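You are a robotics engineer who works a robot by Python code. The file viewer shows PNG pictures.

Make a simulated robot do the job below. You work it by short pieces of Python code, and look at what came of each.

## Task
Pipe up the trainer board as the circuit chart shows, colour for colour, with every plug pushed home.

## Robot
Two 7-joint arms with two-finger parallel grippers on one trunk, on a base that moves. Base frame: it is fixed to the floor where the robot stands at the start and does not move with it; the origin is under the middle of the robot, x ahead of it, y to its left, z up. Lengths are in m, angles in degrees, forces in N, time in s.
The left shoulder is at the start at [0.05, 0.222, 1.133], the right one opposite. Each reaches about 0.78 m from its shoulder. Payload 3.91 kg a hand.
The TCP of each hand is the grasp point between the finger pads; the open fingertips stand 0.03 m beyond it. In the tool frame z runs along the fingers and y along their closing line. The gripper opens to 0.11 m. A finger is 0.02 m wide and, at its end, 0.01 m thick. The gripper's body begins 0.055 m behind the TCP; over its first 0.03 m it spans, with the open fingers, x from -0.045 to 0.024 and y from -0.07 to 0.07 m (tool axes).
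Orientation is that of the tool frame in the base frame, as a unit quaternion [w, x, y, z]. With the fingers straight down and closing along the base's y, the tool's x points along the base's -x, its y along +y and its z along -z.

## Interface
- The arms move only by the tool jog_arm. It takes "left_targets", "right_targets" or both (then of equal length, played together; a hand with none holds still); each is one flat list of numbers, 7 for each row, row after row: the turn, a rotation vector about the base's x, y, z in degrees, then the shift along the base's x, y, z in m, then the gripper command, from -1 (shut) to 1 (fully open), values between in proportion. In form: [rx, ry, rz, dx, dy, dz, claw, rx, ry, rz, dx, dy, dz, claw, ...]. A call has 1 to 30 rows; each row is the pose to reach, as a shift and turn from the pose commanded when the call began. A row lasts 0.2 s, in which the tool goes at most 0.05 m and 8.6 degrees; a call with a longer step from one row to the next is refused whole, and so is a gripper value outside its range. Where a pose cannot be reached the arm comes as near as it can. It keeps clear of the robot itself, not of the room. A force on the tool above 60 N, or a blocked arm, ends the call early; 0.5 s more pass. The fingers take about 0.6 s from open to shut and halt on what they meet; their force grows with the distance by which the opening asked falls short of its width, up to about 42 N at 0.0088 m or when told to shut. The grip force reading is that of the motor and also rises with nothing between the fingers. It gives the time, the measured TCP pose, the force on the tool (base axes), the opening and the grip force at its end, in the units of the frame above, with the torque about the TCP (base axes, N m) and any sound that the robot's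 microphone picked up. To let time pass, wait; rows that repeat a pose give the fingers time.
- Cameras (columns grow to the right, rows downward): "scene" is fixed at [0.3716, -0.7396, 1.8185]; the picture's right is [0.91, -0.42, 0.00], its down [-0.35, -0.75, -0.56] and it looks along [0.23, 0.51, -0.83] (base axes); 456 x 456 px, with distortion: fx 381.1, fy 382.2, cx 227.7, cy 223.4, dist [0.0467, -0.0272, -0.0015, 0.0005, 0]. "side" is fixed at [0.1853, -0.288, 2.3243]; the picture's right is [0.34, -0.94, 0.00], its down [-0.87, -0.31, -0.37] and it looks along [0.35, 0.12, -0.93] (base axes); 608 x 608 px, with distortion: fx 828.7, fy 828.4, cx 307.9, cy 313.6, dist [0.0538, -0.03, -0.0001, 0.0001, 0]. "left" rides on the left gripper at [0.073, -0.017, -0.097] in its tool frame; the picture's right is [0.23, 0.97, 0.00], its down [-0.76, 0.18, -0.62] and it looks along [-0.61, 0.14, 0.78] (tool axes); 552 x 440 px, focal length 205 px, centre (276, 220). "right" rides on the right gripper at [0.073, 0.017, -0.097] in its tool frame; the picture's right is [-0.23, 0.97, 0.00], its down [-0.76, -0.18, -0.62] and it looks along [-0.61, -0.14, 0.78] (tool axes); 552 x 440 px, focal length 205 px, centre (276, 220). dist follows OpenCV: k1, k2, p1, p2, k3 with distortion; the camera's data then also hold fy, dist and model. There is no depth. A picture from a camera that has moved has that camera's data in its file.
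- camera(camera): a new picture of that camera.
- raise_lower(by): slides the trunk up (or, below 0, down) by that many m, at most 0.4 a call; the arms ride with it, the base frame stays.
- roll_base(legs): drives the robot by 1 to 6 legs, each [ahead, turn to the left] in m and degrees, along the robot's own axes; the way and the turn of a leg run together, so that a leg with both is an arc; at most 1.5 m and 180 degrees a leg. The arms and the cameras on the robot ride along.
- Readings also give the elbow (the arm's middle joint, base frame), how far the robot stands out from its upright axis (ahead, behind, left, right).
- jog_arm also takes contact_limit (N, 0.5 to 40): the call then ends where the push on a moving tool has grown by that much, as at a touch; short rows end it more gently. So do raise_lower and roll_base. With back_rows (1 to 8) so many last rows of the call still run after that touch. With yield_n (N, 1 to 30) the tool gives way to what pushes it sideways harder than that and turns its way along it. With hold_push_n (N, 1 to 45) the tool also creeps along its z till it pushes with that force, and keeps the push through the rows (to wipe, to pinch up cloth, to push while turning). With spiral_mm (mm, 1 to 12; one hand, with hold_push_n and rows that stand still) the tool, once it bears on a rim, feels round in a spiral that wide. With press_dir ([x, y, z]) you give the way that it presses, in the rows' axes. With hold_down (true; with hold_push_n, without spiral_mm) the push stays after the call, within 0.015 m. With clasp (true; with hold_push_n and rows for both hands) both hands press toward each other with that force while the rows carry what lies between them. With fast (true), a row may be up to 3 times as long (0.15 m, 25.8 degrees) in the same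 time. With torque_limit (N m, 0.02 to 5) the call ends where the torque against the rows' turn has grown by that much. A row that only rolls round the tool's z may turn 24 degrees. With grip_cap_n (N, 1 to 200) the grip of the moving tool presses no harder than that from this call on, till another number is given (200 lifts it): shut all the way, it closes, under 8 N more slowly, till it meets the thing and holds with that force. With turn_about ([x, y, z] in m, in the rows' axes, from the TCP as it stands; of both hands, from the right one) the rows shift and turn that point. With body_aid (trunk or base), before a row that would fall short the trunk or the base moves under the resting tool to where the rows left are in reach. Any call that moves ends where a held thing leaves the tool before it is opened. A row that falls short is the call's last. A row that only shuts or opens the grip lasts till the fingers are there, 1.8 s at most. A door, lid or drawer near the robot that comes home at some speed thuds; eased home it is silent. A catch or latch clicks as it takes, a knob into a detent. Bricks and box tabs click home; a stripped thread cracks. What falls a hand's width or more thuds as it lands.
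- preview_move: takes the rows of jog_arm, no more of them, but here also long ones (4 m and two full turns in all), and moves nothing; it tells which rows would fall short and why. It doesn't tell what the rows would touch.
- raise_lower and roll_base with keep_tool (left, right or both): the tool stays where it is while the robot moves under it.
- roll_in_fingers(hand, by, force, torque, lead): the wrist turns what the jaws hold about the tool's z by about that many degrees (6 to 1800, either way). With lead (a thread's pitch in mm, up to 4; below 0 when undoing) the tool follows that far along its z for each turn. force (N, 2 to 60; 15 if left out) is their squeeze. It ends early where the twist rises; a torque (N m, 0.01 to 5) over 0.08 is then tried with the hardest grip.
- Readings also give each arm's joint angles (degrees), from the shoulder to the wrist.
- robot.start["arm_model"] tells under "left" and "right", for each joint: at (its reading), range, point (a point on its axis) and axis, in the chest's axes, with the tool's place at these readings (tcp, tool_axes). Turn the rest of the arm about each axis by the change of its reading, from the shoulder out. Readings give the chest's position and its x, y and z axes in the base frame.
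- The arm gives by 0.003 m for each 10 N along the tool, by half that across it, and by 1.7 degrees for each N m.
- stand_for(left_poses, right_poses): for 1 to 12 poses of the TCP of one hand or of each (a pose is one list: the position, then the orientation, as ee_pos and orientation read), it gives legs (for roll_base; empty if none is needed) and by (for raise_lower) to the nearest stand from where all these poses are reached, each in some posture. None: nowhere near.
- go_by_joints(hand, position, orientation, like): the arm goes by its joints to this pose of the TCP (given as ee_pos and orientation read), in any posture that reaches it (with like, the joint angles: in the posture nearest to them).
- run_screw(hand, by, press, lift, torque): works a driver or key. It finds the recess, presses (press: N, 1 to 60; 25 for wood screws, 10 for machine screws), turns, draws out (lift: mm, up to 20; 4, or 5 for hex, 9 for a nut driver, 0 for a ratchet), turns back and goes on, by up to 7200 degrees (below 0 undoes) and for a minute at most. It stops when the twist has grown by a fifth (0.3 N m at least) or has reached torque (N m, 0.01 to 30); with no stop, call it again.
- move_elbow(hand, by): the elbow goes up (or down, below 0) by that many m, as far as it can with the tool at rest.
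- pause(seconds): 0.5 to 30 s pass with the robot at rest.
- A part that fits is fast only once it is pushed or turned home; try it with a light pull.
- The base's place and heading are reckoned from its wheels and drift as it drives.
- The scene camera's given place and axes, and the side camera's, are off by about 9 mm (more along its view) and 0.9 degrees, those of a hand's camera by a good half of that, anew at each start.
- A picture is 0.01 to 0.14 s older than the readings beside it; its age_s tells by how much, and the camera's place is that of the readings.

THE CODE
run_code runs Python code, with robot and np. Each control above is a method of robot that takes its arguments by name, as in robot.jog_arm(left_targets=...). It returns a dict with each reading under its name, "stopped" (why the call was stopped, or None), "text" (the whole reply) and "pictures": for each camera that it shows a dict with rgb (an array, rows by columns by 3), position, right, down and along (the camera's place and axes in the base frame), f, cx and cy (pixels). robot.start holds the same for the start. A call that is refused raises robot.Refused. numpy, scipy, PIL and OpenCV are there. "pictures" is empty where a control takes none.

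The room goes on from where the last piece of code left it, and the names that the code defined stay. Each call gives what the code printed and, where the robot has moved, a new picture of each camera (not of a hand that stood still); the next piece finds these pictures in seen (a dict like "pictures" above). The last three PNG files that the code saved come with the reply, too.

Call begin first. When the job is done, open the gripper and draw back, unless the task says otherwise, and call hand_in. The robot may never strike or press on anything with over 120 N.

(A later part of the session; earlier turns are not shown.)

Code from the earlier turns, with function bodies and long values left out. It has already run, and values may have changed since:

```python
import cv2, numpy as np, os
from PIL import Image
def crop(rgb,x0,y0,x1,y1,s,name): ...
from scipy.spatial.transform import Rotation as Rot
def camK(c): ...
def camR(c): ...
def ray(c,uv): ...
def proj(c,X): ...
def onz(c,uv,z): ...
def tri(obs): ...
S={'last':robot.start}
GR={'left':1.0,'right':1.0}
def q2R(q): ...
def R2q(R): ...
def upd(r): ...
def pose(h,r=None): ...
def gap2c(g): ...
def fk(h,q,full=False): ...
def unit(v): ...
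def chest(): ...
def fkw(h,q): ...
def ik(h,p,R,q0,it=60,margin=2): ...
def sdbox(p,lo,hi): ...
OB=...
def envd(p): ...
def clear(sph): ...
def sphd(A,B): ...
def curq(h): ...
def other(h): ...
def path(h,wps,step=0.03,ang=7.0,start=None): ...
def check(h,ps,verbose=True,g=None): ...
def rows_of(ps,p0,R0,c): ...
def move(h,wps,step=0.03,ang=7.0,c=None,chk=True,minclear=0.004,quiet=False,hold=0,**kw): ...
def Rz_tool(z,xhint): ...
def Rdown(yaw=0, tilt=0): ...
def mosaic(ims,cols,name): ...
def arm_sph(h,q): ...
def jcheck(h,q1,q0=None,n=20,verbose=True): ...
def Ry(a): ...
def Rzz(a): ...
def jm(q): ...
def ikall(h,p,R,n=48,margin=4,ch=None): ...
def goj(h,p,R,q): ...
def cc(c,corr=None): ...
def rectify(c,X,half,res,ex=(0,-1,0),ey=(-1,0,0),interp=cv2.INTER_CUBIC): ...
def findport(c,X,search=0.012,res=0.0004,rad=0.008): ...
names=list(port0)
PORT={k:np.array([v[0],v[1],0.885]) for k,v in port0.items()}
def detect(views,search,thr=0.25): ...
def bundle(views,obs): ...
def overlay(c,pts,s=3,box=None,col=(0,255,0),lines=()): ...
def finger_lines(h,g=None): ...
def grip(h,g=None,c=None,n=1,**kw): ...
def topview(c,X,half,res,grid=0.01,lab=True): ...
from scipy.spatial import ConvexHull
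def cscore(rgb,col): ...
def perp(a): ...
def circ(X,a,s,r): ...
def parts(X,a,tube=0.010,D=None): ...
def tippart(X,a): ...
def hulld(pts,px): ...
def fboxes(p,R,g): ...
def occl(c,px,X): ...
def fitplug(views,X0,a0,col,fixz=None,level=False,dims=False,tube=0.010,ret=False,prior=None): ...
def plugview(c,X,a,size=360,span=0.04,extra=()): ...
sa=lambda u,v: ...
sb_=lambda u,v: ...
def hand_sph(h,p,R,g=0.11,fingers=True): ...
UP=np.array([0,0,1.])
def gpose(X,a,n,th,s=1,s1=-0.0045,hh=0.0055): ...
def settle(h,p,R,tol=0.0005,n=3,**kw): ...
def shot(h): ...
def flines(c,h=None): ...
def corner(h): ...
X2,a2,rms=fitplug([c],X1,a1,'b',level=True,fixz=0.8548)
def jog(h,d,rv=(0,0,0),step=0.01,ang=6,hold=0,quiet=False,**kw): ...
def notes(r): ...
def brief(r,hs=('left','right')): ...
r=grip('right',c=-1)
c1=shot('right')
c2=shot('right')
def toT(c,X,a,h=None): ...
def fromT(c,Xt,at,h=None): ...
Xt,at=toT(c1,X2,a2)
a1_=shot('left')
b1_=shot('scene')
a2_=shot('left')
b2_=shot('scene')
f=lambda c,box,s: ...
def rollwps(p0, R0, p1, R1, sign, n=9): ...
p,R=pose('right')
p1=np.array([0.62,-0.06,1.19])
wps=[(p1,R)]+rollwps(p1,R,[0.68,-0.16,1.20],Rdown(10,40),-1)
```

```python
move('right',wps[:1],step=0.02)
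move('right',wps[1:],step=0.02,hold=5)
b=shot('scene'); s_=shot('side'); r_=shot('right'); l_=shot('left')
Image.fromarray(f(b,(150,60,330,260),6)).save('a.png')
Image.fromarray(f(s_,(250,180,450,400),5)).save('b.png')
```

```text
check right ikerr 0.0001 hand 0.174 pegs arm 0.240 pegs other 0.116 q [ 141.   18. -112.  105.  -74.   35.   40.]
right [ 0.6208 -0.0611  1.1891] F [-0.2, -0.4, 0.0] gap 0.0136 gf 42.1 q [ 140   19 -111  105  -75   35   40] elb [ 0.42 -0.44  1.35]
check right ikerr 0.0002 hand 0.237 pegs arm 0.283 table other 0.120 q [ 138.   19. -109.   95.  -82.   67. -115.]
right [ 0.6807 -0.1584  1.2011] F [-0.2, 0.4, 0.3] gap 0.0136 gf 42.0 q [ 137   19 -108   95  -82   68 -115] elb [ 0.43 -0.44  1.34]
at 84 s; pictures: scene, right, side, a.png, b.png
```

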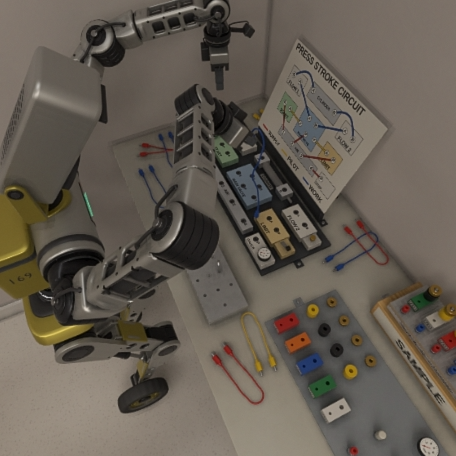

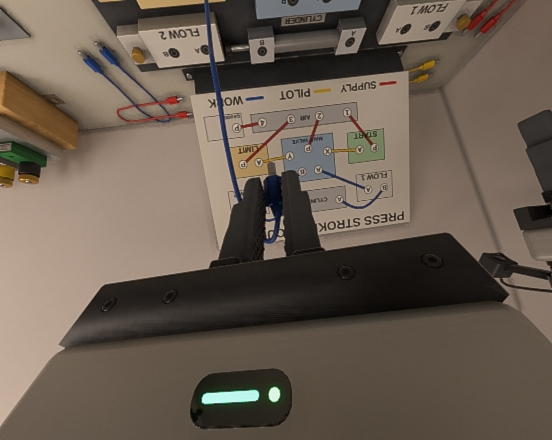

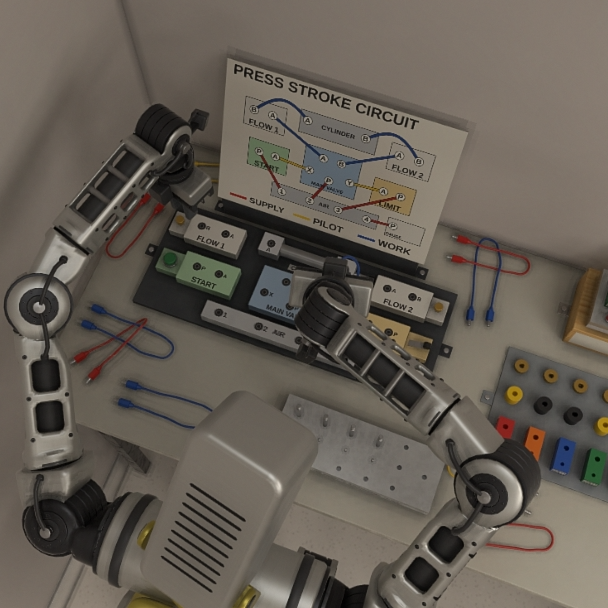

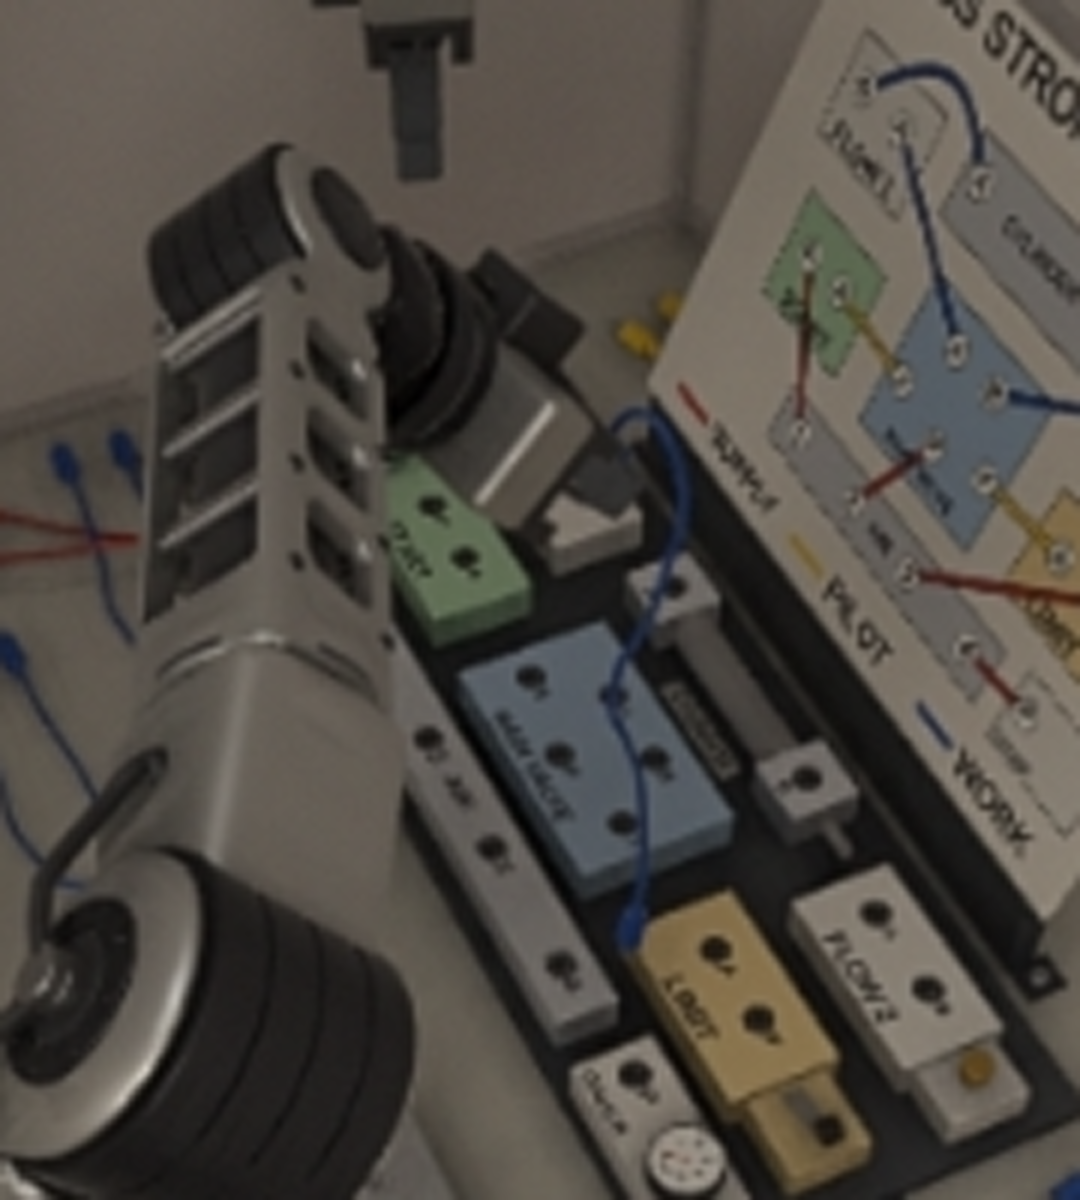

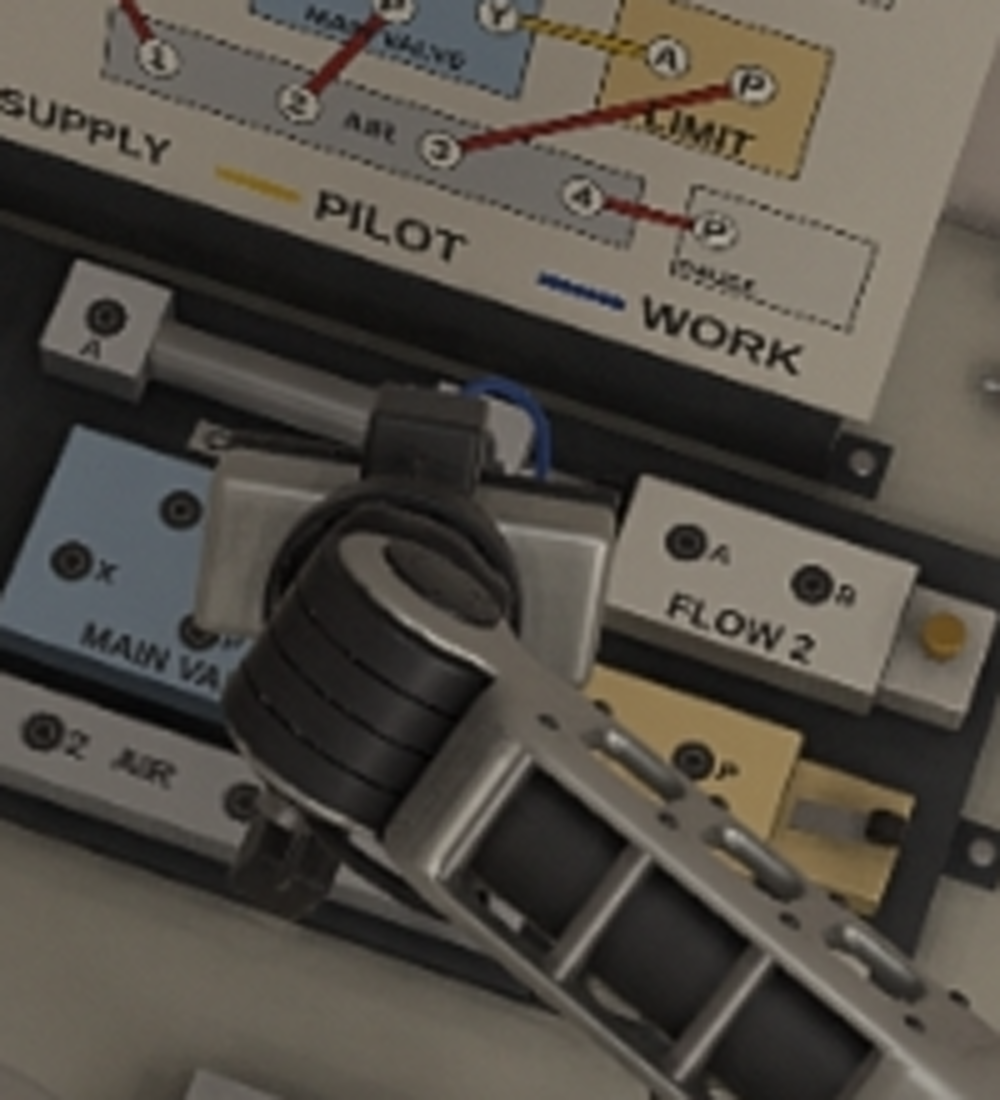

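```python
for z in(0.92,0.94,0.96): print(onz(b,(254.7,215),z))
print(onz(r_,(207,0),1.05),onz(r_,(207,0),1.02))
def postures(h,p,R,n=36,top=6,avoid=True,verbose=True):
    o=other(h); OS=np.vstack([hand_sph(o,*pose(o),S['last'][o+'_finger_gap'],fingers=False),arm_sph(o,curq(o))]); L=[]
    for q in ikall(h,p,R,n):
        a=arm_sph(h,q); cl=clear(a); do=sphd(a,OS) if avoid else 1
        L.append((min(cl[0]/0.06,do/0.06,jm(q)/20,1.0)-0.0005*np.abs(q-curq(h)).sum(),cl,do,q))
    L.sort(key=lambda t:-t[0])
    if verbose:
        for sc,cl,do,q in L[:top]: print('  %.2f clear %.3f %s other %.3f jm %.0f'%(sc,*cl,do,jm(q)),np.round(q).astype(int),np.round(fkw(h,q)[2][3],2))
    return [l[3] for l in L]
DN=np.array([0,0,-1.])
def hdir(psi): return np.array([np.cos(np.radians(psi)),np.sin(np.radians(psi)),0])
def airpose(X,a,psi,th=40,s=1,s1=None,k=0.0035):
    t=np.radians(th); s1=0.0075-0.02*np.sin(t) if s1 is None else s1
    return gpose(np.array(X,float),a,-hdir(psi),th,s,s1,0.02*np.cos(t)-k)
for X,psi in [([0.70,-0.08,1.0],0),([0.70,-0.08,1.0],-25),(PORT['CB']+[0,0,0.01],-15),(PORT['F1B']+[0,0,0.01],10),(PORT['SP']+[0,0,0.01],10),(PORT['A4']+[0,0,0.01],-40)]:
    p,R=airpose(X,DN,psi); print(X,psi,clear(hand_sph('left',p,R,0.014))); postures('left',p,R,top=4,avoid=False)
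```

```text
[ 0.6998 -0.1998  0.92  ]
[ 0.6925 -0.2117  0.94  ]
[ 0.6852 -0.2236  0.96  ]
[ 0.6701 -0.1818  1.05  ] [ 0.6881 -0.1852  1.02  ]
[0.7, -0.08, 1.0] 0 (0.10098740132010624, 'pegs')
  0.88 clear 0.076 lwall other 1.000 jm 28 [ 121   21 -119  110 -111   64  -84] [0.48 0.18 1.27]
  0.87 clear 0.096 lwall other 1.000 jm 20 [ 128   17 -127  110 -107   56  -81] [0.47 0.16 1.31]
  0.87 clear 0.061 lwall other 1.000 jm 34 [ 113   25 -110  110 -115   72  -88] [0.49 0.19 1.24]
  0.77 clear 0.076 lwall other 1.000 jm 28 [ 121   21 -119  110   69  -64   96] [0.48 0.18 1.27]
[0.7, -0.08, 1.0] -25 (0.1078353282112221, 'board')
  0.65 clear 0.068 table other 1.000 jm 17 [  56   22  -42  113 -140   98 -148] [0.48 0.18 0.99]
  0.60 clear 0.068 table other 1.000 jm 17 [ 56  22 -42 113  40 -98  32] [0.48 0.18 0.99]
  0.53 clear 0.044 lwall other 1.000 jm 23 [  62   28  -50  113 -134   92 -142] [0.48 0.21 1.02]
  0.50 clear 0.039 lwall other 1.000 jm 20 [ 127   29 -127  113 -107   40 -110] [0.46 0.21 1.29]
[ 0.8409 -0.1334  0.8953] -15 (0.0031353282112220925, 'board')
  0.85 clear 0.129 board other 1.000 jm 28 [  97    8 -119   66 -108   41 -119] [0.53 0.11 1.16]
  0.85 clear 0.129 board other 1.000 jm 33 [  92   10 -110   66 -115   46 -122] [0.53 0.12 1.14]
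  0.84 clear 0.129 lwall other 1.000 jm 34 [  87   11 -100   66 -121   51 -126] [0.53 0.12 1.12]
  0.83 clear 0.127 lwall other 1.000 jm 35 [  81   12  -91   66 -127   56 -129] [0.53 0.13 1.09]
[0.8298 0.156  0.8953] 10 (-0.011564671788777955, 'ctlL')
  0.26 clear 0.030 table other 1.000 jm 35 [ 44  25 -22  82  19 -80  25] [0.44 0.2  0.95]
  0.18 clear 0.025 lwall other 1.000 jm 9 [  47   31  -31   82 -155   77 -148] [0.44 0.23 0.97]
  0.17 clear 0.025 lwall other 1.000 jm 38 [ 47  31 -31  82  25 -77  32] [0.44 0.23 0.97]
  0.08 clear 0.021 table other 1.000 jm 10 [ 45 -13  26  82 -20 -79 -14] [0.45 0.03 0.94]
[0.747  0.1319 0.8953] 10 (0.0031353282112220925, 'board')
  -0.07 clear 0.011 lwall other 1.000 jm 5 [  33   34  -25  106 -159   88 -142] [0.39 0.24 0.94]
  -0.10 clear 0.011 lwall other 1.000 jm 27 [ 33  34 -25 106  21 -88  38] [0.39 0.24 0.94]
  -0.42 clear -0.009 table other 1.000 jm 24 [ 30  26 -17 106  16 -91  30] [0.39 0.21 0.91]
  -0.51 clear -0.016 lwall other 1.000 jm 11 [  38   40  -34  106 -153   85 -135] [0.39 0.27 0.96]
[ 0.6722 -0.1823  0.8953] -40 (0.0031353282112220925, 'board')
  0.84 clear 0.086 pegs other 1.000 jm 26 [ 105   17 -121  106 -127   39 -106] [0.52 0.16 1.2 ]
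  0.83 clear 0.080 lwall other 1.000 jm 35 [  97   21 -112  106 -128   45 -114] [0.52 0.17 1.16]
  0.82 clear 0.069 lwall other 1.000 jm 35 [  89   23 -103  106 -129   52 -121] [0.52 0.18 1.13]
  0.82 clear 0.064 lwall other 1.000 jm 33 [  81   24  -94  106 -131   58 -127] [0.51 0.19 1.09]
at 84 s; pictures: none, as the robot has not moved
```

```python
OB.pop('ctlL'); OB['btn']=([0.725,0.166,0.8],[0.757,0.198,0.90]); OB['knob1']=([0.814,0.187,0.8],[0.836,0.209,0.8945]); OB['board']=([0.655,-0.30,0.8],[0.86,0.18,0.8853])
def ikfollow(h,ps,q):
    out=[]
    for p,R in ps: q,e=ik(h,p,R,q); out.append((q,e))
    return out
move('right',[([0.70,-0.12,1.27],Rdown(30,40))],step=0.015)
pg,Rg=airpose([0.73,-0.13,1.0],DN,-15)
pv=pg-0.07*hdir(-15)+[0,0,0.01]
p,R=pose('left'); wl=rollwps(p,R,pv,Rg,+1)
check('left',path('left',wl)); postures('left',pv,Rg)
for (q,e) in ikfollow('left',wl,curq('left')): print(np.round(q),clear(arm_sph('left',q)))
```

```text
check right ikerr 0.0000 hand 0.273 chart arm 0.280 table other 0.143 q [ 133.   15.  -98.   75.  -72.   70. -147.]
right [ 0.699  -0.1198  1.2688] F [0.1, -0.8, -0.7] gap 0.0136 gf 42.3 q [ 133   15  -99   76  -72   69 -146] elb [ 0.45 -0.42  1.34]
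check left ikerr 0.0000 hand 0.113 pegs arm 0.007 lwall other 0.050 q [ 123.   24. -116.  118. -111.   59.  -92.]
  0.87 clear 0.068 lwall other 0.091 jm 26 [ 125   23 -118  118 -111   57  -91] [0.47 0.18 1.29]
  0.86 clear 0.089 lwall other 0.091 jm 21 [ 132   19 -126  118 -108   48  -87] [0.46 0.16 1.32]
  0.78 clear 0.068 lwall other 0.091 jm 26 [ 125   23 -118  118   69  -57   89] [0.47 0.18 1.29]
  0.77 clear 0.089 lwall other 0.092 jm 21 [ 132   19 -126  118   72  -48   93] [0.46 0.16 1.32]
  0.75 clear 0.053 lwall other 0.091 jm 26 [ 116   26 -109  118 -114   65  -95] [0.48 0.2  1.25]
  0.73 clear 0.054 lwall other 0.091 jm 21 [  79   26  -70  118 -131   94 -113] [0.51 0.2  1.09]
[ 126.   30. -117.   63.  -61.   93.  -11.] (0.034743252322806714, 'lwall')
[ 126.   33. -115.   74.  -64.   87.  -23.] (0.020654850922332976, 'lwall')
[ 126.   35. -113.   84.  -68.   81.  -34.] (0.01180270503645657, 'lwall')
[ 125.   36. -111.   92.  -73.   75.  -46.] (0.007579148840815994, 'lwall')
[ 124.   36. -111.   99.  -79.   70.  -57.] (0.007889480468822749, 'lwall')
[ 123.   35. -111.  105.  -86.   66.  -67.] (0.013003213288554291, 'lwall')
[ 123.   33. -112.  110.  -94.   63.  -76.] (0.023510659875120563, 'lwall')
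[ 122.   29. -114.  114. -102.   60.  -85.] (0.04025641673008344, 'lwall')
[ 123.   24. -116.  118. -111.   59.  -92.] (0.06417046592651841, 'lwall')
at 88 s; pictures: scene, right, side
```

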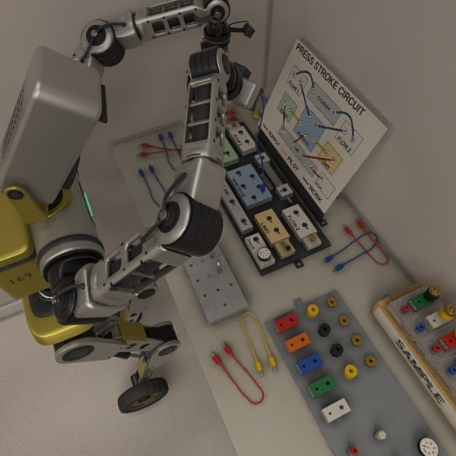

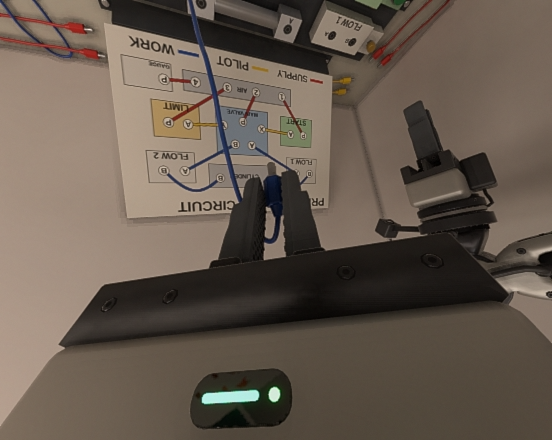

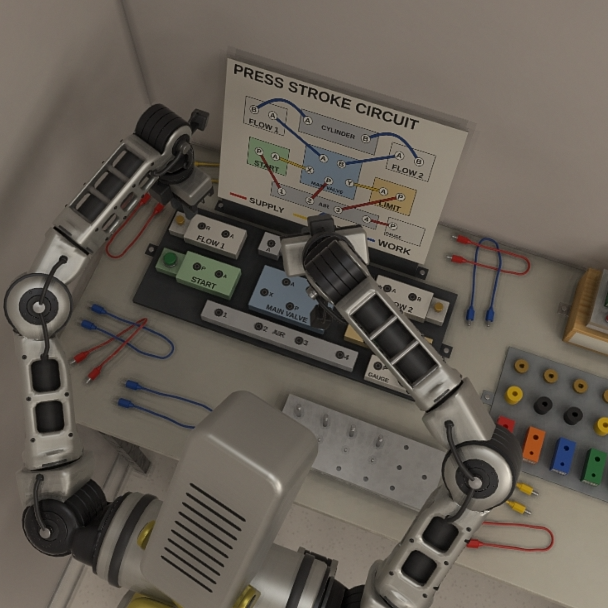

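```python
p,R=pose('left')
best=None
for v,yaw,tl in [([0.76,0.02,1.08],70,10),([0.74,0.0,1.06],50,15),([0.74,-0.02,1.05],40,15),([0.72,-0.02,1.06],40,10)]:
    wl=rollwps(p,R,v,Rdown(yaw,tl),+1,5)+[(pv,Rg)]
    we,wh,wa,wo,q=check('left',path('left',wl))
    sc=min(wa[0],wo)-we
    if best is None or sc>best[0]: best=(sc,wl)
move('left',best[1],c=gap2c(0.045),hold=2)
L1=shot('left'); Image.fromarray(f(L1,(0,0,552,330),2)).save('a.png')
```

```text
check left ikerr 0.0002 hand 0.113 pegs arm 0.058 lwall other 0.025 q [ 122.   24. -116.  118. -111.   59.  -92.]
check left ikerr 0.0002 hand 0.113 pegs arm 0.055 lwall other 0.031 q [ 122.   24. -115.  118. -112.   59.  -92.]
check left ikerr 0.0002 hand 0.113 pegs arm 0.054 lwall other 0.035 q [ 121.   25. -115.  118. -112.   60.  -93.]
check left ikerr 0.0002 hand 0.113 pegs arm 0.052 lwall other 0.026 q [ 120.   25. -113.  118. -112.   61.  -93.]
check left ikerr 0.0002 hand 0.113 pegs arm 0.054 lwall other 0.035 q [ 121.   25. -115.  118. -112.   60.  -93.]
left [ 0.6484 -0.1082  1.0315] F [0.0, 0.7, 0.1] gap 0.0448 gf 0.0 q [ 121   25 -114  118 -112   60  -93] elb [0.48 0.19 1.27]
at 98 s; pictures: scene, left, side, a.png
```

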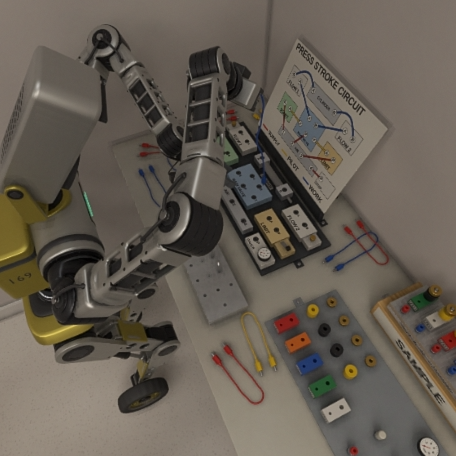

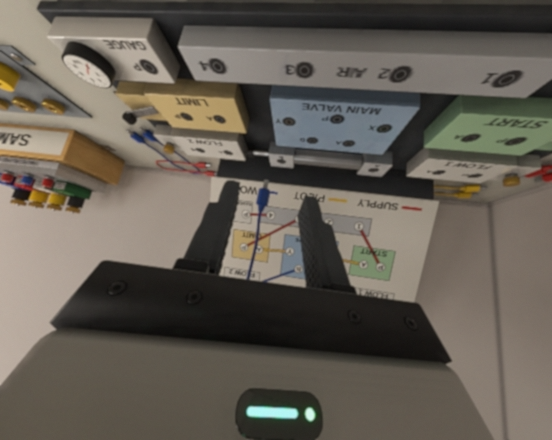

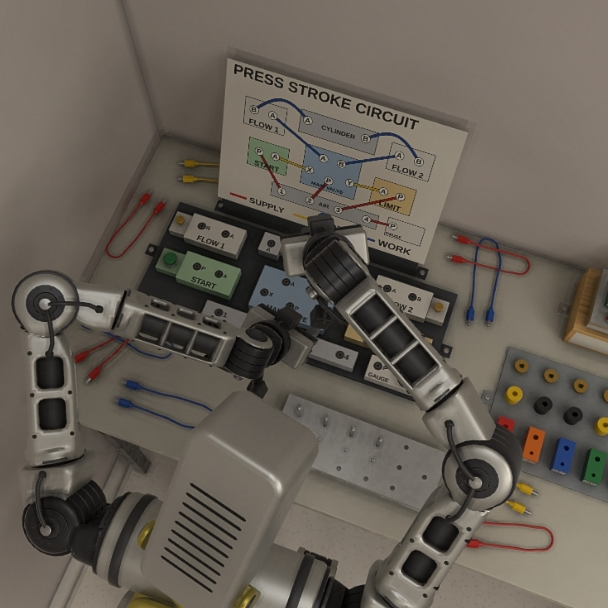

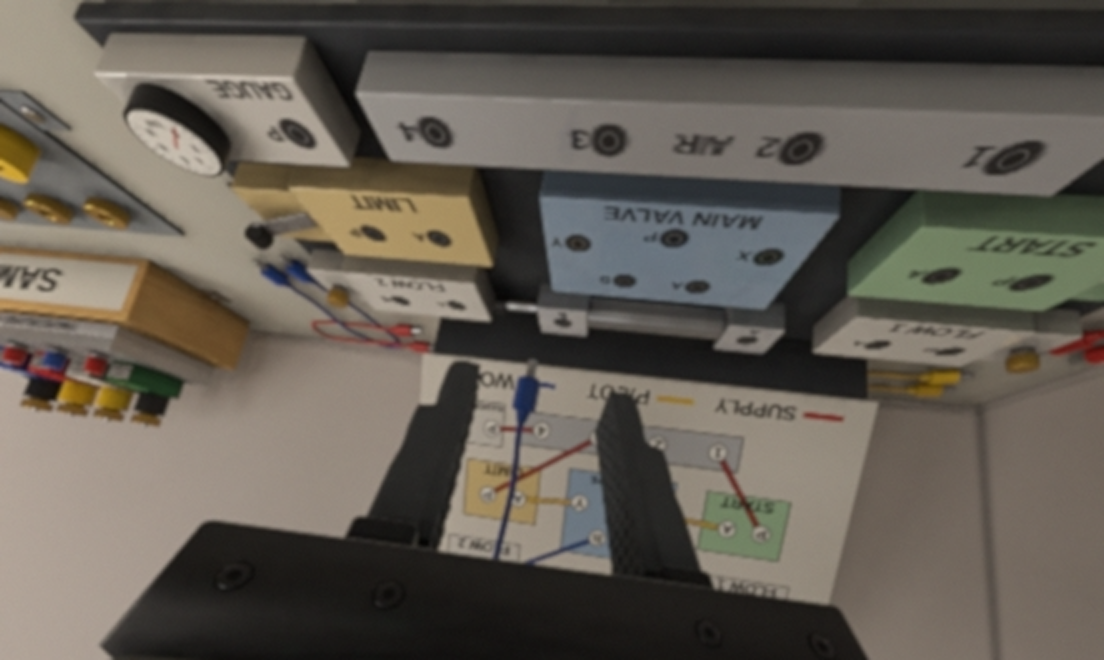

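```python
SC=shot('scene')
X,e=tri([(L1,(263,197)),(SC,(264,187))]); print(X,e)
X,a,rms=fitplug([L1,SC],X,DN,'b'); print(X,a,rms)
Vs=[L1,SC]
for psi in(10,-35):
    pg,Rg=airpose(X,DN,psi); move('left',[(pg-0.035*hdir(psi),Rg)],hold=2,step=0.02); Vs.append(shot('left'))
X,a,rms=fitplug(Vs[2:],X,a,'b',tube=0.015); print(X,a,rms)
X,a,rms=fitplug(Vs,X,a,'b',tube=0.015); print(X,a,rms)
mosaic([plugview(c,X,a,400) for c in Vs],4,'a.png')
```

```text
[ 0.7563 -0.1439  0.972 ] [0.010392337857880473, 0.01039233785788058]
[ 0.7578 -0.1367  0.9798] [ 0.4301 -0.07   -0.9001] 0.25651056113011456
check left ikerr 0.0000 hand 0.078 pegs arm 0.085 lwall other 0.074 q [ 113.    5. -115.   93. -109.   72.  -77.]
left [ 0.7091 -0.1438  1.0032] F [-0.9, 0.1, 0.4] gap 0.0448 gf 0.1 q [ 113    6 -115   93 -109   72  -77] elb [0.51 0.09 1.25]
check left ikerr 0.0001 hand 0.078 pegs arm 0.046 lwall other 0.079 q [ 113.   28. -117.  102. -104.   40. -130.]
left [ 0.7146 -0.1102  1.0012] F [0.1, -0.4, -0.5] gap 0.0448 gf 0.1 q [ 113   28 -118  102 -104   39 -130] elb [0.49 0.2  1.23]
[ 0.7578 -0.1374  0.9794] [ 0.0478  0.002  -0.9989] 0.2898252765107791
[ 0.7578 -0.1372  0.9795] [ 0.0304  0.0071 -0.9995] 0.28845051294421636
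at 101 s; pictures: scene, left, side, a.png
```

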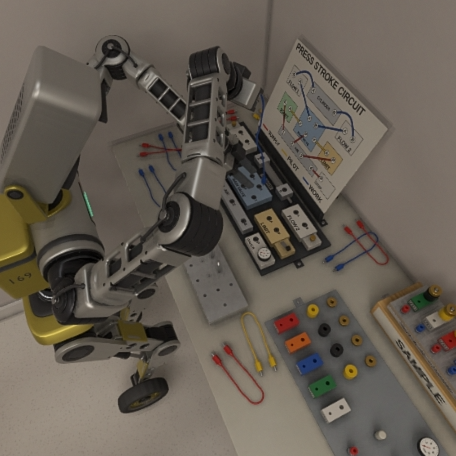

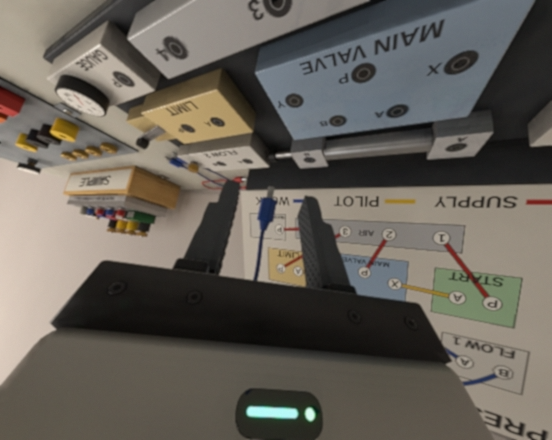

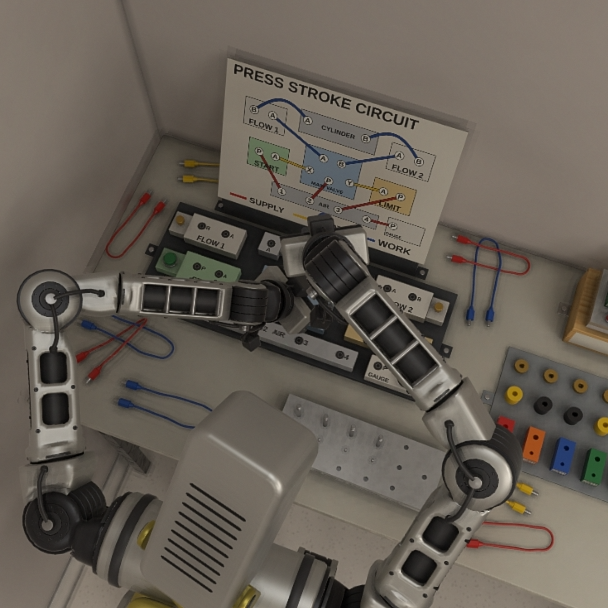

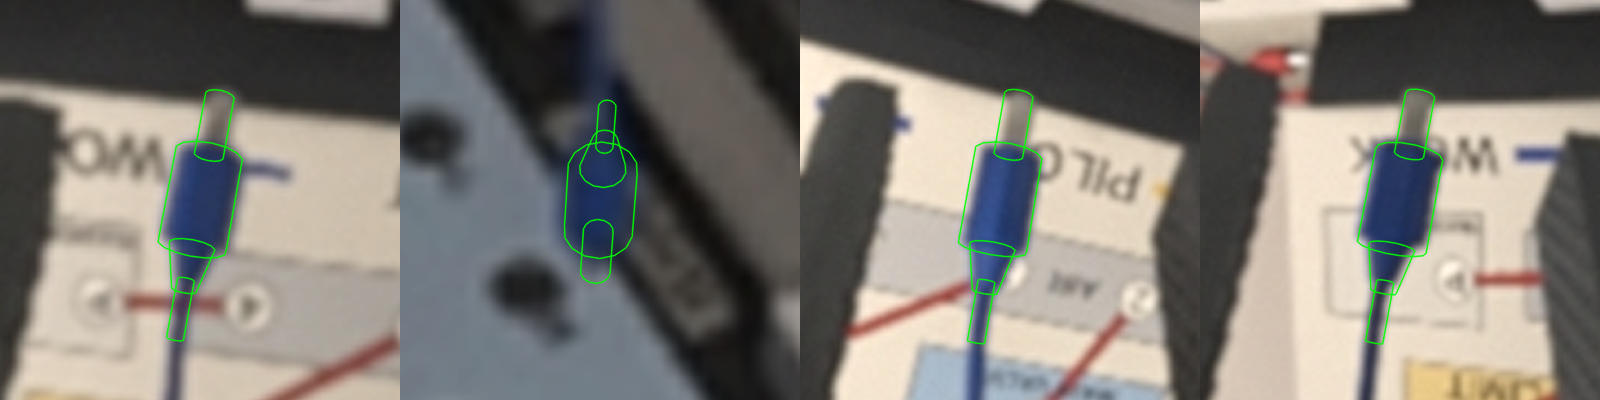

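```python
def camgo(h,p,R,step=0.01,hold=1,c=None,**kw):
    # shift so that the camera-derived tool pose reaches (p,R)
    c=c or shot(h); p0,R0=c['tcp']
    return jog(h,p-p0,np.degrees(Rot.from_matrix(R@R0.T).as_rotvec()),step=step,hold=hold,quiet=True,**kw)
pg,Rg=airpose(X,a,-15)
move('left',[(pg-0.03*hdir(-15),Rg)],step=0.02); camgo('left',pg,Rg)
c=shot('left'); print('off',c['tcp'][0]-pg)
Xn,an,rms=fitplug([c]+Vs[2:],X,a,'b',tube=0.015); print(Xn,an,rms)
im0=plugview(c,Xn,an,500,extra=flines(c))
grip('left',0.02); r=grip('left',c=-1); brief(r,['left']); notes(r)
c1=shot('left'); Xt,at=toT(c,Xn,an); print(Xt,at); Xt[1]=0; at[1]=0; at=unit(at)
HELD={'left':(Xt,at),'right':(np.array([-0.0048,0,0.0307]),np.array([0.6442,0,0.7649]))}
mosaic([im0,plugview(c1,*fromT(c1,Xt,at),500,extra=flines(c1))],2,'a.png')
```

```text
check left ikerr 0.0001 hand 0.081 pegs arm 0.061 lwall other 0.102 q [ 114.   18. -117.  103. -116.   54.  -97.]
left [ 0.7139 -0.124   1.001 ] F [0.4, 0.1, -0.1] gap 0.0448 gf 0.0 q [ 113   19 -116  102 -116   55  -98] elb [0.5  0.16 1.24]
off [ 0.0007 -0.0008  0.0013]
[ 0.7587 -0.1372  0.9795] [ 0.0795  0.0061 -0.9968] 0.268620029433155
left [ 0.744  -0.1343  1.002 ] F [0.2, -0.4, -0.9] gap 0.0134 gf 42.1 q [ 111   16 -116   94 -114   53 -103] elb [0.51 0.15 1.23]
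[0.0032 0.0008 0.0275] [0.6003 0.0122 0.7997]
at 105 s; pictures: scene, left, side, a.png
```

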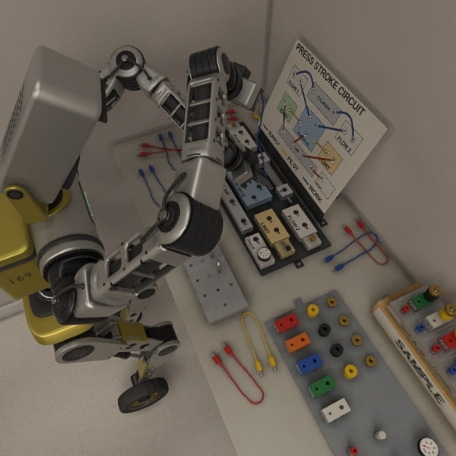

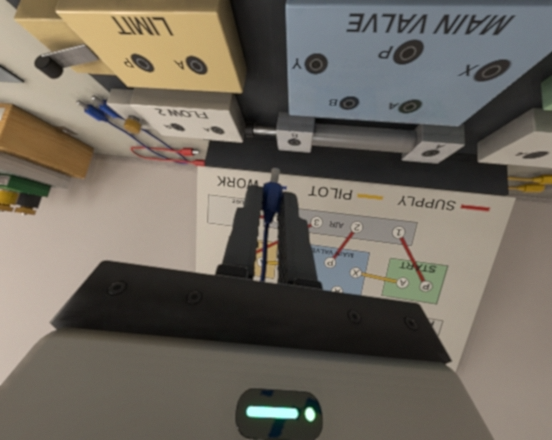

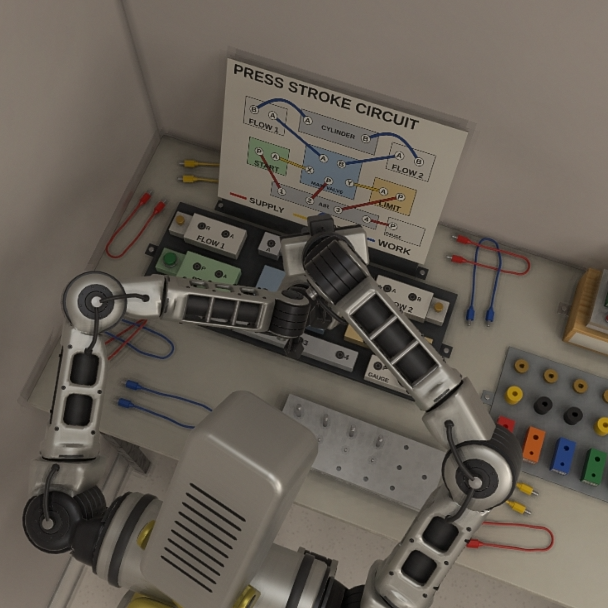

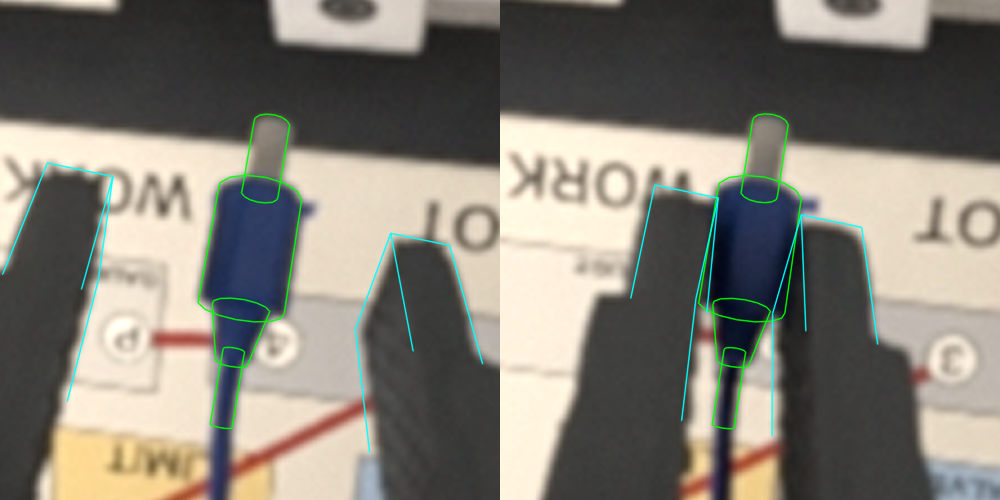

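```python
def plugw(h,pR=None):
    p,R=pR or pose(h); Xt,at=HELD[h]; return p+R@Xt,R@at
def holdpose(h,X,psi):
    # tool pose that puts the held plug's centre at X, its axis straight down, hand leaning along psi
    Xt,at=HELD[h]; zt=np.array([0,0,1.]); ht=unit(zt-at*(zt@at))
    A=np.stack([at,ht,np.cross(at,ht)],1); B=np.stack([DN,hdir(psi),np.cross(DN,hdir(psi))],1); R=B@A.T
    return np.array(X,float)-R@Xt,R
def dual(wl,wr,step=0.02,ang=6,hold=1,minclear=0.004,maxd=None,run=True,mino=0.008,**kw):
    W={'left':wl,'right':wr}; cur={h:pose(h) for h in W}; PS={h:[] for h in W}
    for i in range(len(wl)):
        tg={h:(W[h][i] if W[h][i] is not None else cur[h]) for h in W}
        n=max(len(path(h,[tg[h]],step,ang,cur[h])) for h in W)
        for h in W:
            p0,R0=cur[h]; p1,R1=tg[h]; rv=Rot.from_matrix(R1@R0.T).as_rotvec()
            PS[h]+=[(p0+(np.array(p1)-p0)*k/n,Rot.from_rotvec(rv*k/n).as_matrix()@R0) for k in range(1,n+1)]; cur[h]=(np.array(p1),R1)
    q={h:curq(h) for h in W}; we=0; wh=wa=(9,''); wo=9; D=[]
    for i in range(len(PS['left'])):
        SS={}
        for h in W:
            q[h],e=ik(h,*PS[h][i],q[h]); we=max(we,e); hs=hand_sph(h,*PS[h][i],S['last'][h+'_finger_gap']); a=arm_sph(h,q[h])
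            c1=clear(hs);c2=clear(a); wh=min(wh,(c1[0],h+' '+c1[1])); wa=min(wa,(c2[0],h+' '+c2[1])); SS[h]=np.vstack([hs,a])
        wo=min(wo,sphd(SS['left'],SS['right']))
        if HELD.get('left') is not None and HELD.get('right') is not None: D.append(np.linalg.norm(plugw('left',PS['left'][i])[0]-plugw('right',PS['right'][i])[0]))
    print('dual ikerr %.4f hand %.3f %s arm %.3f %s between %.3f'%(we,*wh,*wa,wo),'dist',np.round([max(D),D[-1]],3) if D else None,np.round(q['left']).astype(int),np.round(q['right']).astype(int))
    if not run: return we,wh,wa,wo
    if we>0.003 or wh[0]<minclear or wa[0]<0.015 or wo<mino or (maxd and D and max(D)>maxd): raise RuntimeError('dual check failed')
    for h in W: PS[h]+=[PS[h][-1]]*hold
    i=0;N=len(PS['left'])
    while i<N:
        n=min(N-i,20 if N-i>26 else 26)
        r=upd(robot.jog_arm(**{h+'_targets':rows_of(PS[h][i:i+n],*pose(h),GR[h]) for h in W},**kw)); i+=n; notes(r)
        if r.get('stopped'): break
    brief(r); return r
HELD['left']=(HELD['left'][0],unit([0.615,0,0.788]))
dual([None,holdpose('left',[0.80,-0.15,1.02],-35)],[holdpose('right',[0.77,-0.26,1.16],25),holdpose('right',[0.81,-0.26,1.02],25)],maxd=0.275,hold=3)
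cl,cr,cs,cd=[shot(k) for k in('left','right','scene','side')]
mosaic([plugview(c,*fromT(cl if h=='left' else cr,*HELD[h]),450) for c in(cl,cr) for h in('left','right')],4,'a.png')
```

```text
dual ikerr 0.0000 hand 0.088 left board arm 0.099 left lwall between 0.015 dist [0.263 0.11 ] [ 108   17 -108   76  -87   48 -152] [ 112   36 -114   89  -92   45 -147]
left [ 0.7877 -0.1412  1.0433] F [-0.8, 0.0, -0.4] gap 0.0134 gf 41.4 q [ 108   17 -108   76  -86   48 -153] elb [0.51 0.15 1.22]
right [ 0.7902 -0.2708  1.0399] F [-0.9, -0.3, 0.1] gap 0.0136 gf 41.9 q [ 112   36 -113   88  -92   45 -148] elb [ 0.47 -0.52  1.22]
at 109 s; pictures: scene, right, left, side, a.png
```

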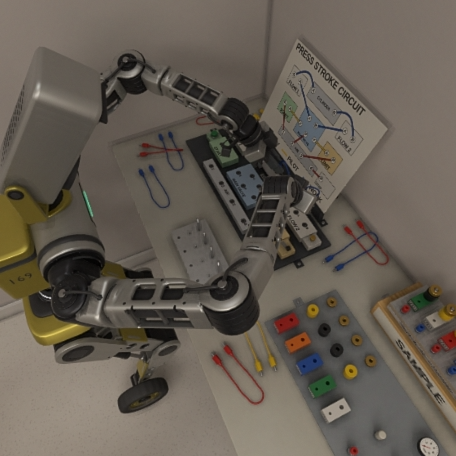

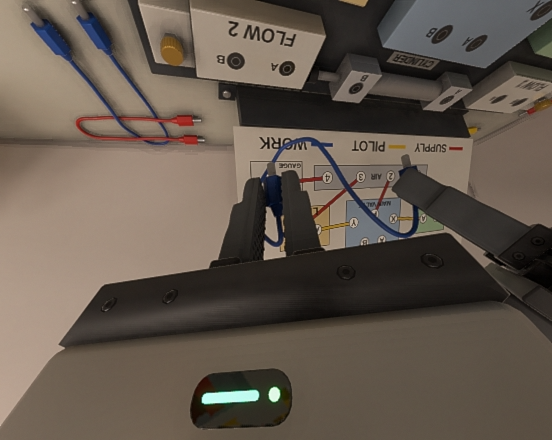

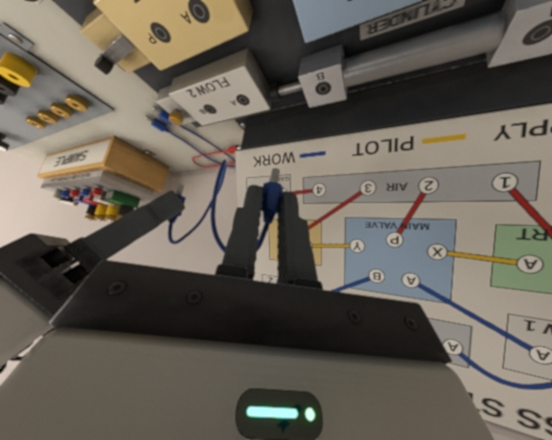

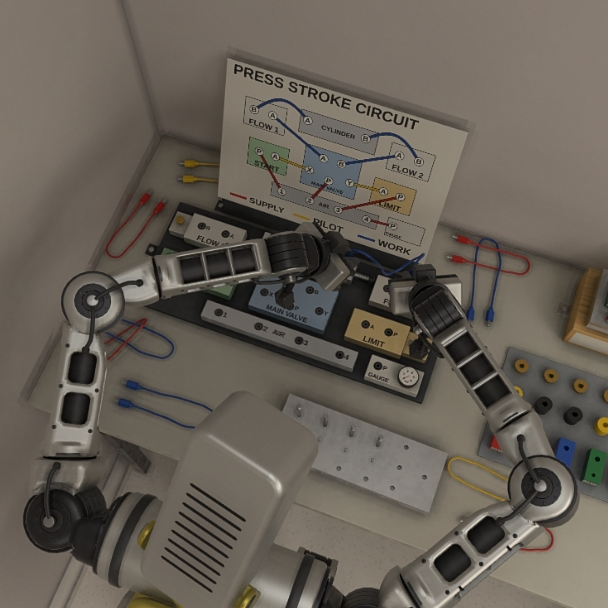

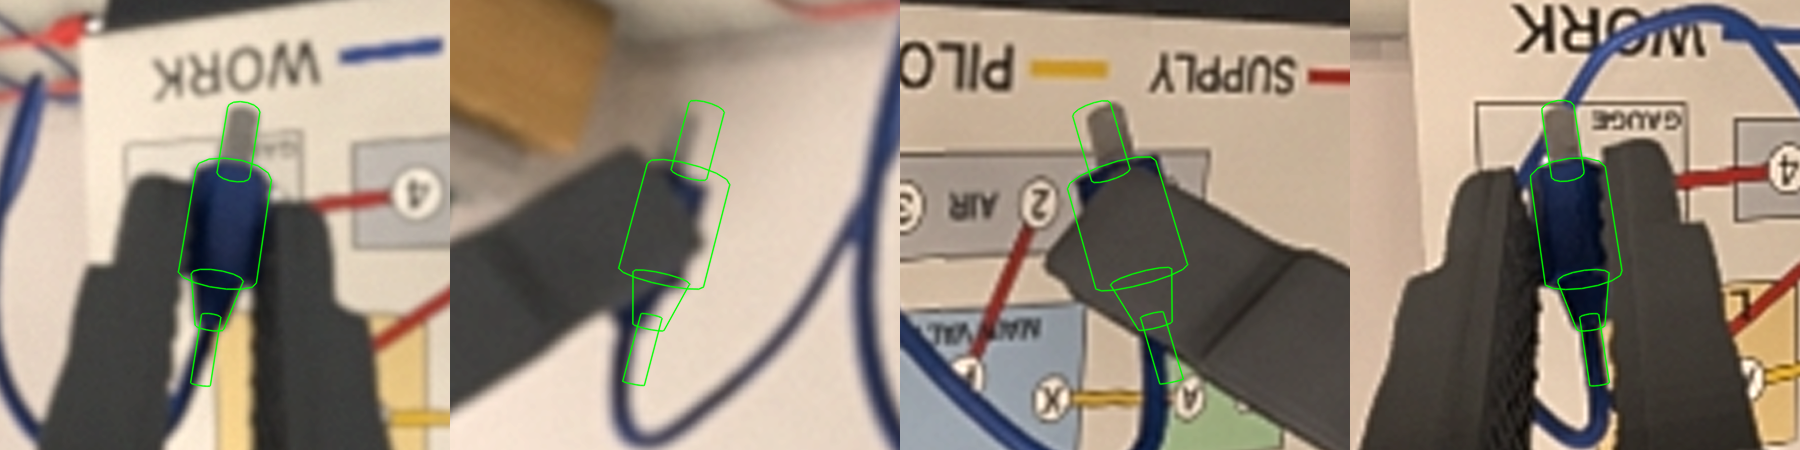

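```python
def fbl(c,h):
    p,R,g=c['hands'][h]; L=[]
    for s in(-1,1):
        for y in(g/2,g/2+0.01): L.append(p+np.array([[0.01,s*y,0],[0.01,s*y,0.03],[-0.01,s*y,0.03],[-0.01,s*y,0]])@R.T)
    return L
cl['hands']['right']=cr['hands']['right']; cr['hands']['left']=cl['hands']['left']
mosaic([plugview(cl,*fromT(cr,*HELD['right']),800,span=0.035,extra=fbl(cr,'right')),plugview(cr,*fromT(cl,*HELD['left']),800,span=0.035,extra=fbl(cl,'left'))],2,'a.png')
print(cl['tcp'][0]-pose('left')[0],cr['tcp'][0]-pose('right')[0])
for c in(cl,cr):
    for k in names:
        if (PORT[k]-c['position'])@c['along']<0.05: continue
        fp=findport(c,PORT[k],0.005)
        if fp and fp[2]>0.25: print(c['name'],k,(fp[0]-PORT[k])*1000,round(fp[2],2))
```

```text
[-0.0014 -0.0002  0.0005] [-0.0003 -0.0001 -0.0002]
left CB [-0.3423 -0.7473  0.    ] 0.79
left F2A [-0.4571 -1.2117  0.    ] 0.7
left F2B [-1.0316 -1.1023  0.    ] 0.59
left LP [-0.6577 -1.5255  0.    ] 0.77
right F1B [ 1.2527 -0.2136  0.    ] 0.57
right F1A [ 1.1506 -0.5462  0.    ] 0.66
right CA [ 0.8427 -0.9001  0.    ] 0.76
right CB [ 0.4704 -0.2152  0.    ] 1.07
right F2A [ 0.1525 -0.0808  0.    ] 1.3
right F2B [-0.5002  0.3576  0.    ] 1.12
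right MA [ 0.8138 -0.5756  0.    ] 0.87
right MB [ 0.496  -0.4678  0.    ] 0.95
at 109 s; pictures: a.png
```

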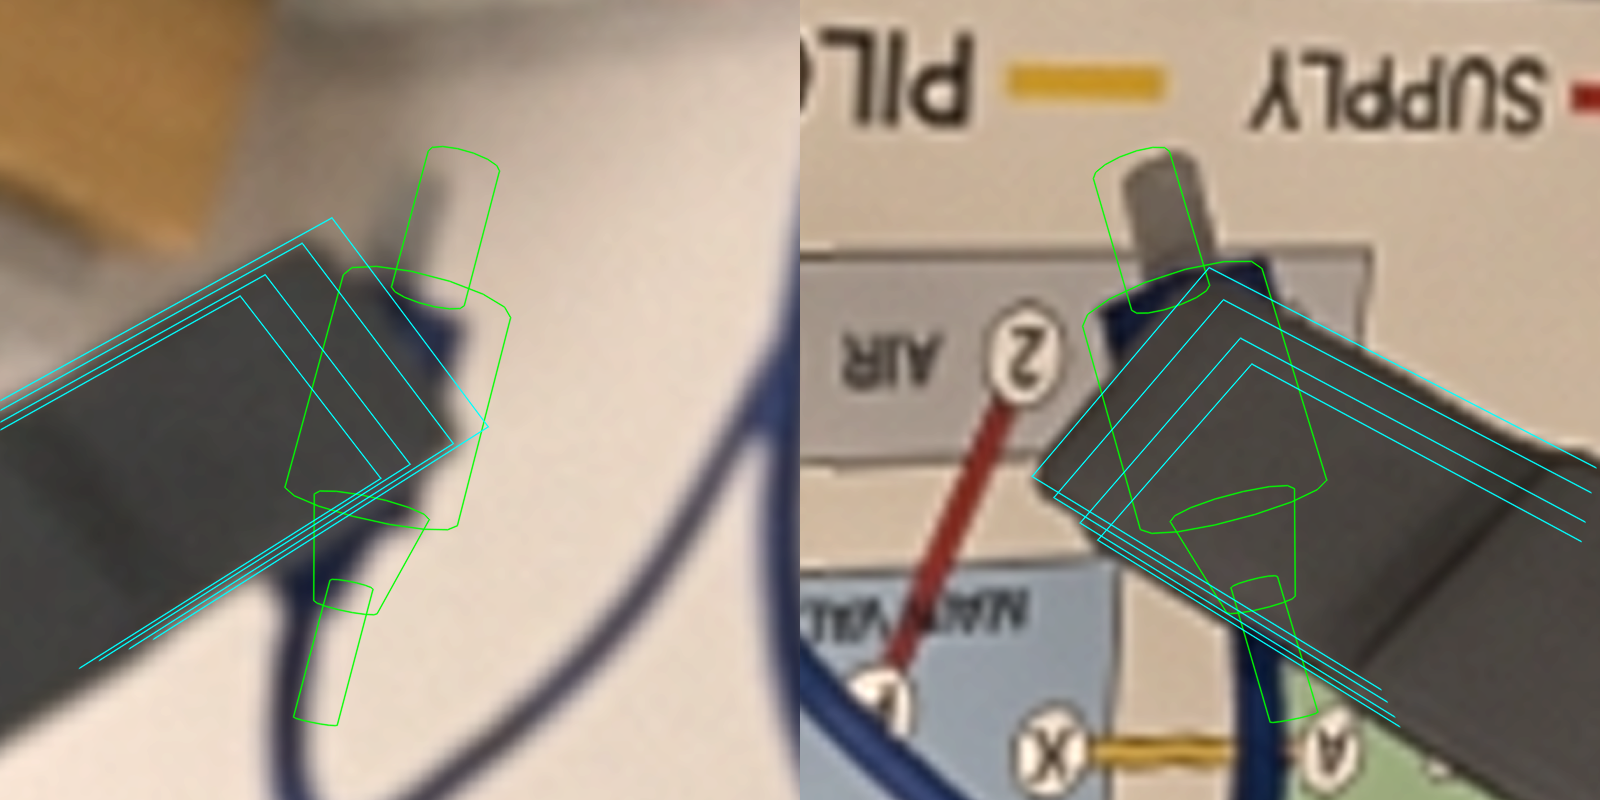

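```python
dr=np.array([0.5,0,-0.866])
HELD['left']=(HELD['left'][0]+0.001*dr,unit([0.64,0,0.768])); HELD['right']=(HELD['right'][0]+0.002*dr,HELD['right'][1])
TIP=0.0228
def above(k,d): return PORT[k]+[0,0,TIP+d]
dual([holdpose('left',above('CB',0.06)+[0.015,0,0],-20),holdpose('left',above('CB',0.008),-20)],[holdpose('right',[0.85,-0.28,1.0],25),holdpose('right',[0.84,-0.27,0.98],25)],hold=3,step=0.015)
def tipview(h,k,cams,size=600,span=0.03):
    own=[c for c in cams if c['name']==h][0]; X,a=fromT(own,*HELD[h]); ims=[]
    for c in cams:
        ims.append(plugview(c,X,a,size,span,extra=[np.vstack([circ(PORT[k],UP,0,r_),circ(PORT[k],UP,0,r_)[:1]]) for r_ in(0.008,)],cen=PORT[k]+[0,0,0.01]))
    return ims
def plugview(c,X,a,size=360,span=0.04,extra=(),cen=None,gain=1.35):
    cen=X if cen is None else cen
    dep=(cen-c['position'])@c['along']; hw=span*c['f']/dep; u,v=proj(c,cen)[0]; s=size/(2*hw)
    M=np.array([[s,0,size/2-s*u],[0,s,size/2-s*v]])
    if c['name'] in('left','right') and c['down'][2]>0.3: M=np.array([[-s,0,size/2+s*u],[0,-s,size/2+s*v]])
    im=cv2.warpAffine(c['rgb'],M,(size,size),flags=cv2.INTER_CUBIC)
    im=np.clip(im.astype(np.float32)*gain,0,255).astype(np.uint8); tf=lambda p:proj(c,p)*M[0,0]+M[:,2]
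    if a is not None:
      for p in parts(X,a)+[tippart(X,a)]:
        q=tf(p); q=q[ConvexHull(q).vertices]; cv2.polylines(im,[np.round(q*8).astype(np.int32)],True,(0,255,0),1,cv2.LINE_AA,3)
    for L in extra:
        cv2.polylines(im,[np.round(tf(L)*8).astype(np.int32)],False,(0,255,255),1,cv2.LINE_AA,3)
    return im
cl,cr=shot('left'),shot('right')
X,a=fromT(cl,*HELD['left']); print('tip-port',(X+a*TIP-PORT['CB'])*1000,a)
mosaic(tipview('left','CB',[cl,cr],700),2,'a.png')
```

```text
dual ikerr 0.0002 hand 0.025 left board arm 0.107 left lwall between 0.019 dist [0.151 0.151] [ 100   10 -118   67 -102   39 -129] [ 106   33 -113   80  -91   41 -153]
left [ 0.8273 -0.1279  0.9389] F [0.7, 0.0, 0.2] gap 0.0134 gf 41.9 q [ 100   10 -119   67 -102   39 -129] elb [0.53 0.11 1.18]
right [ 0.8191 -0.2791  1.0007] F [0.3, -0.5, -0.5] gap 0.0136 gf 42.3 q [ 106   33 -114   80  -91   40 -154] elb [ 0.49 -0.51  1.2 ]
tip-port [-0.74   -0.0506  8.1086] [-0.0003 -0.0029 -1.    ]
at 112 s; pictures: scene, right, left, side, a.png
```

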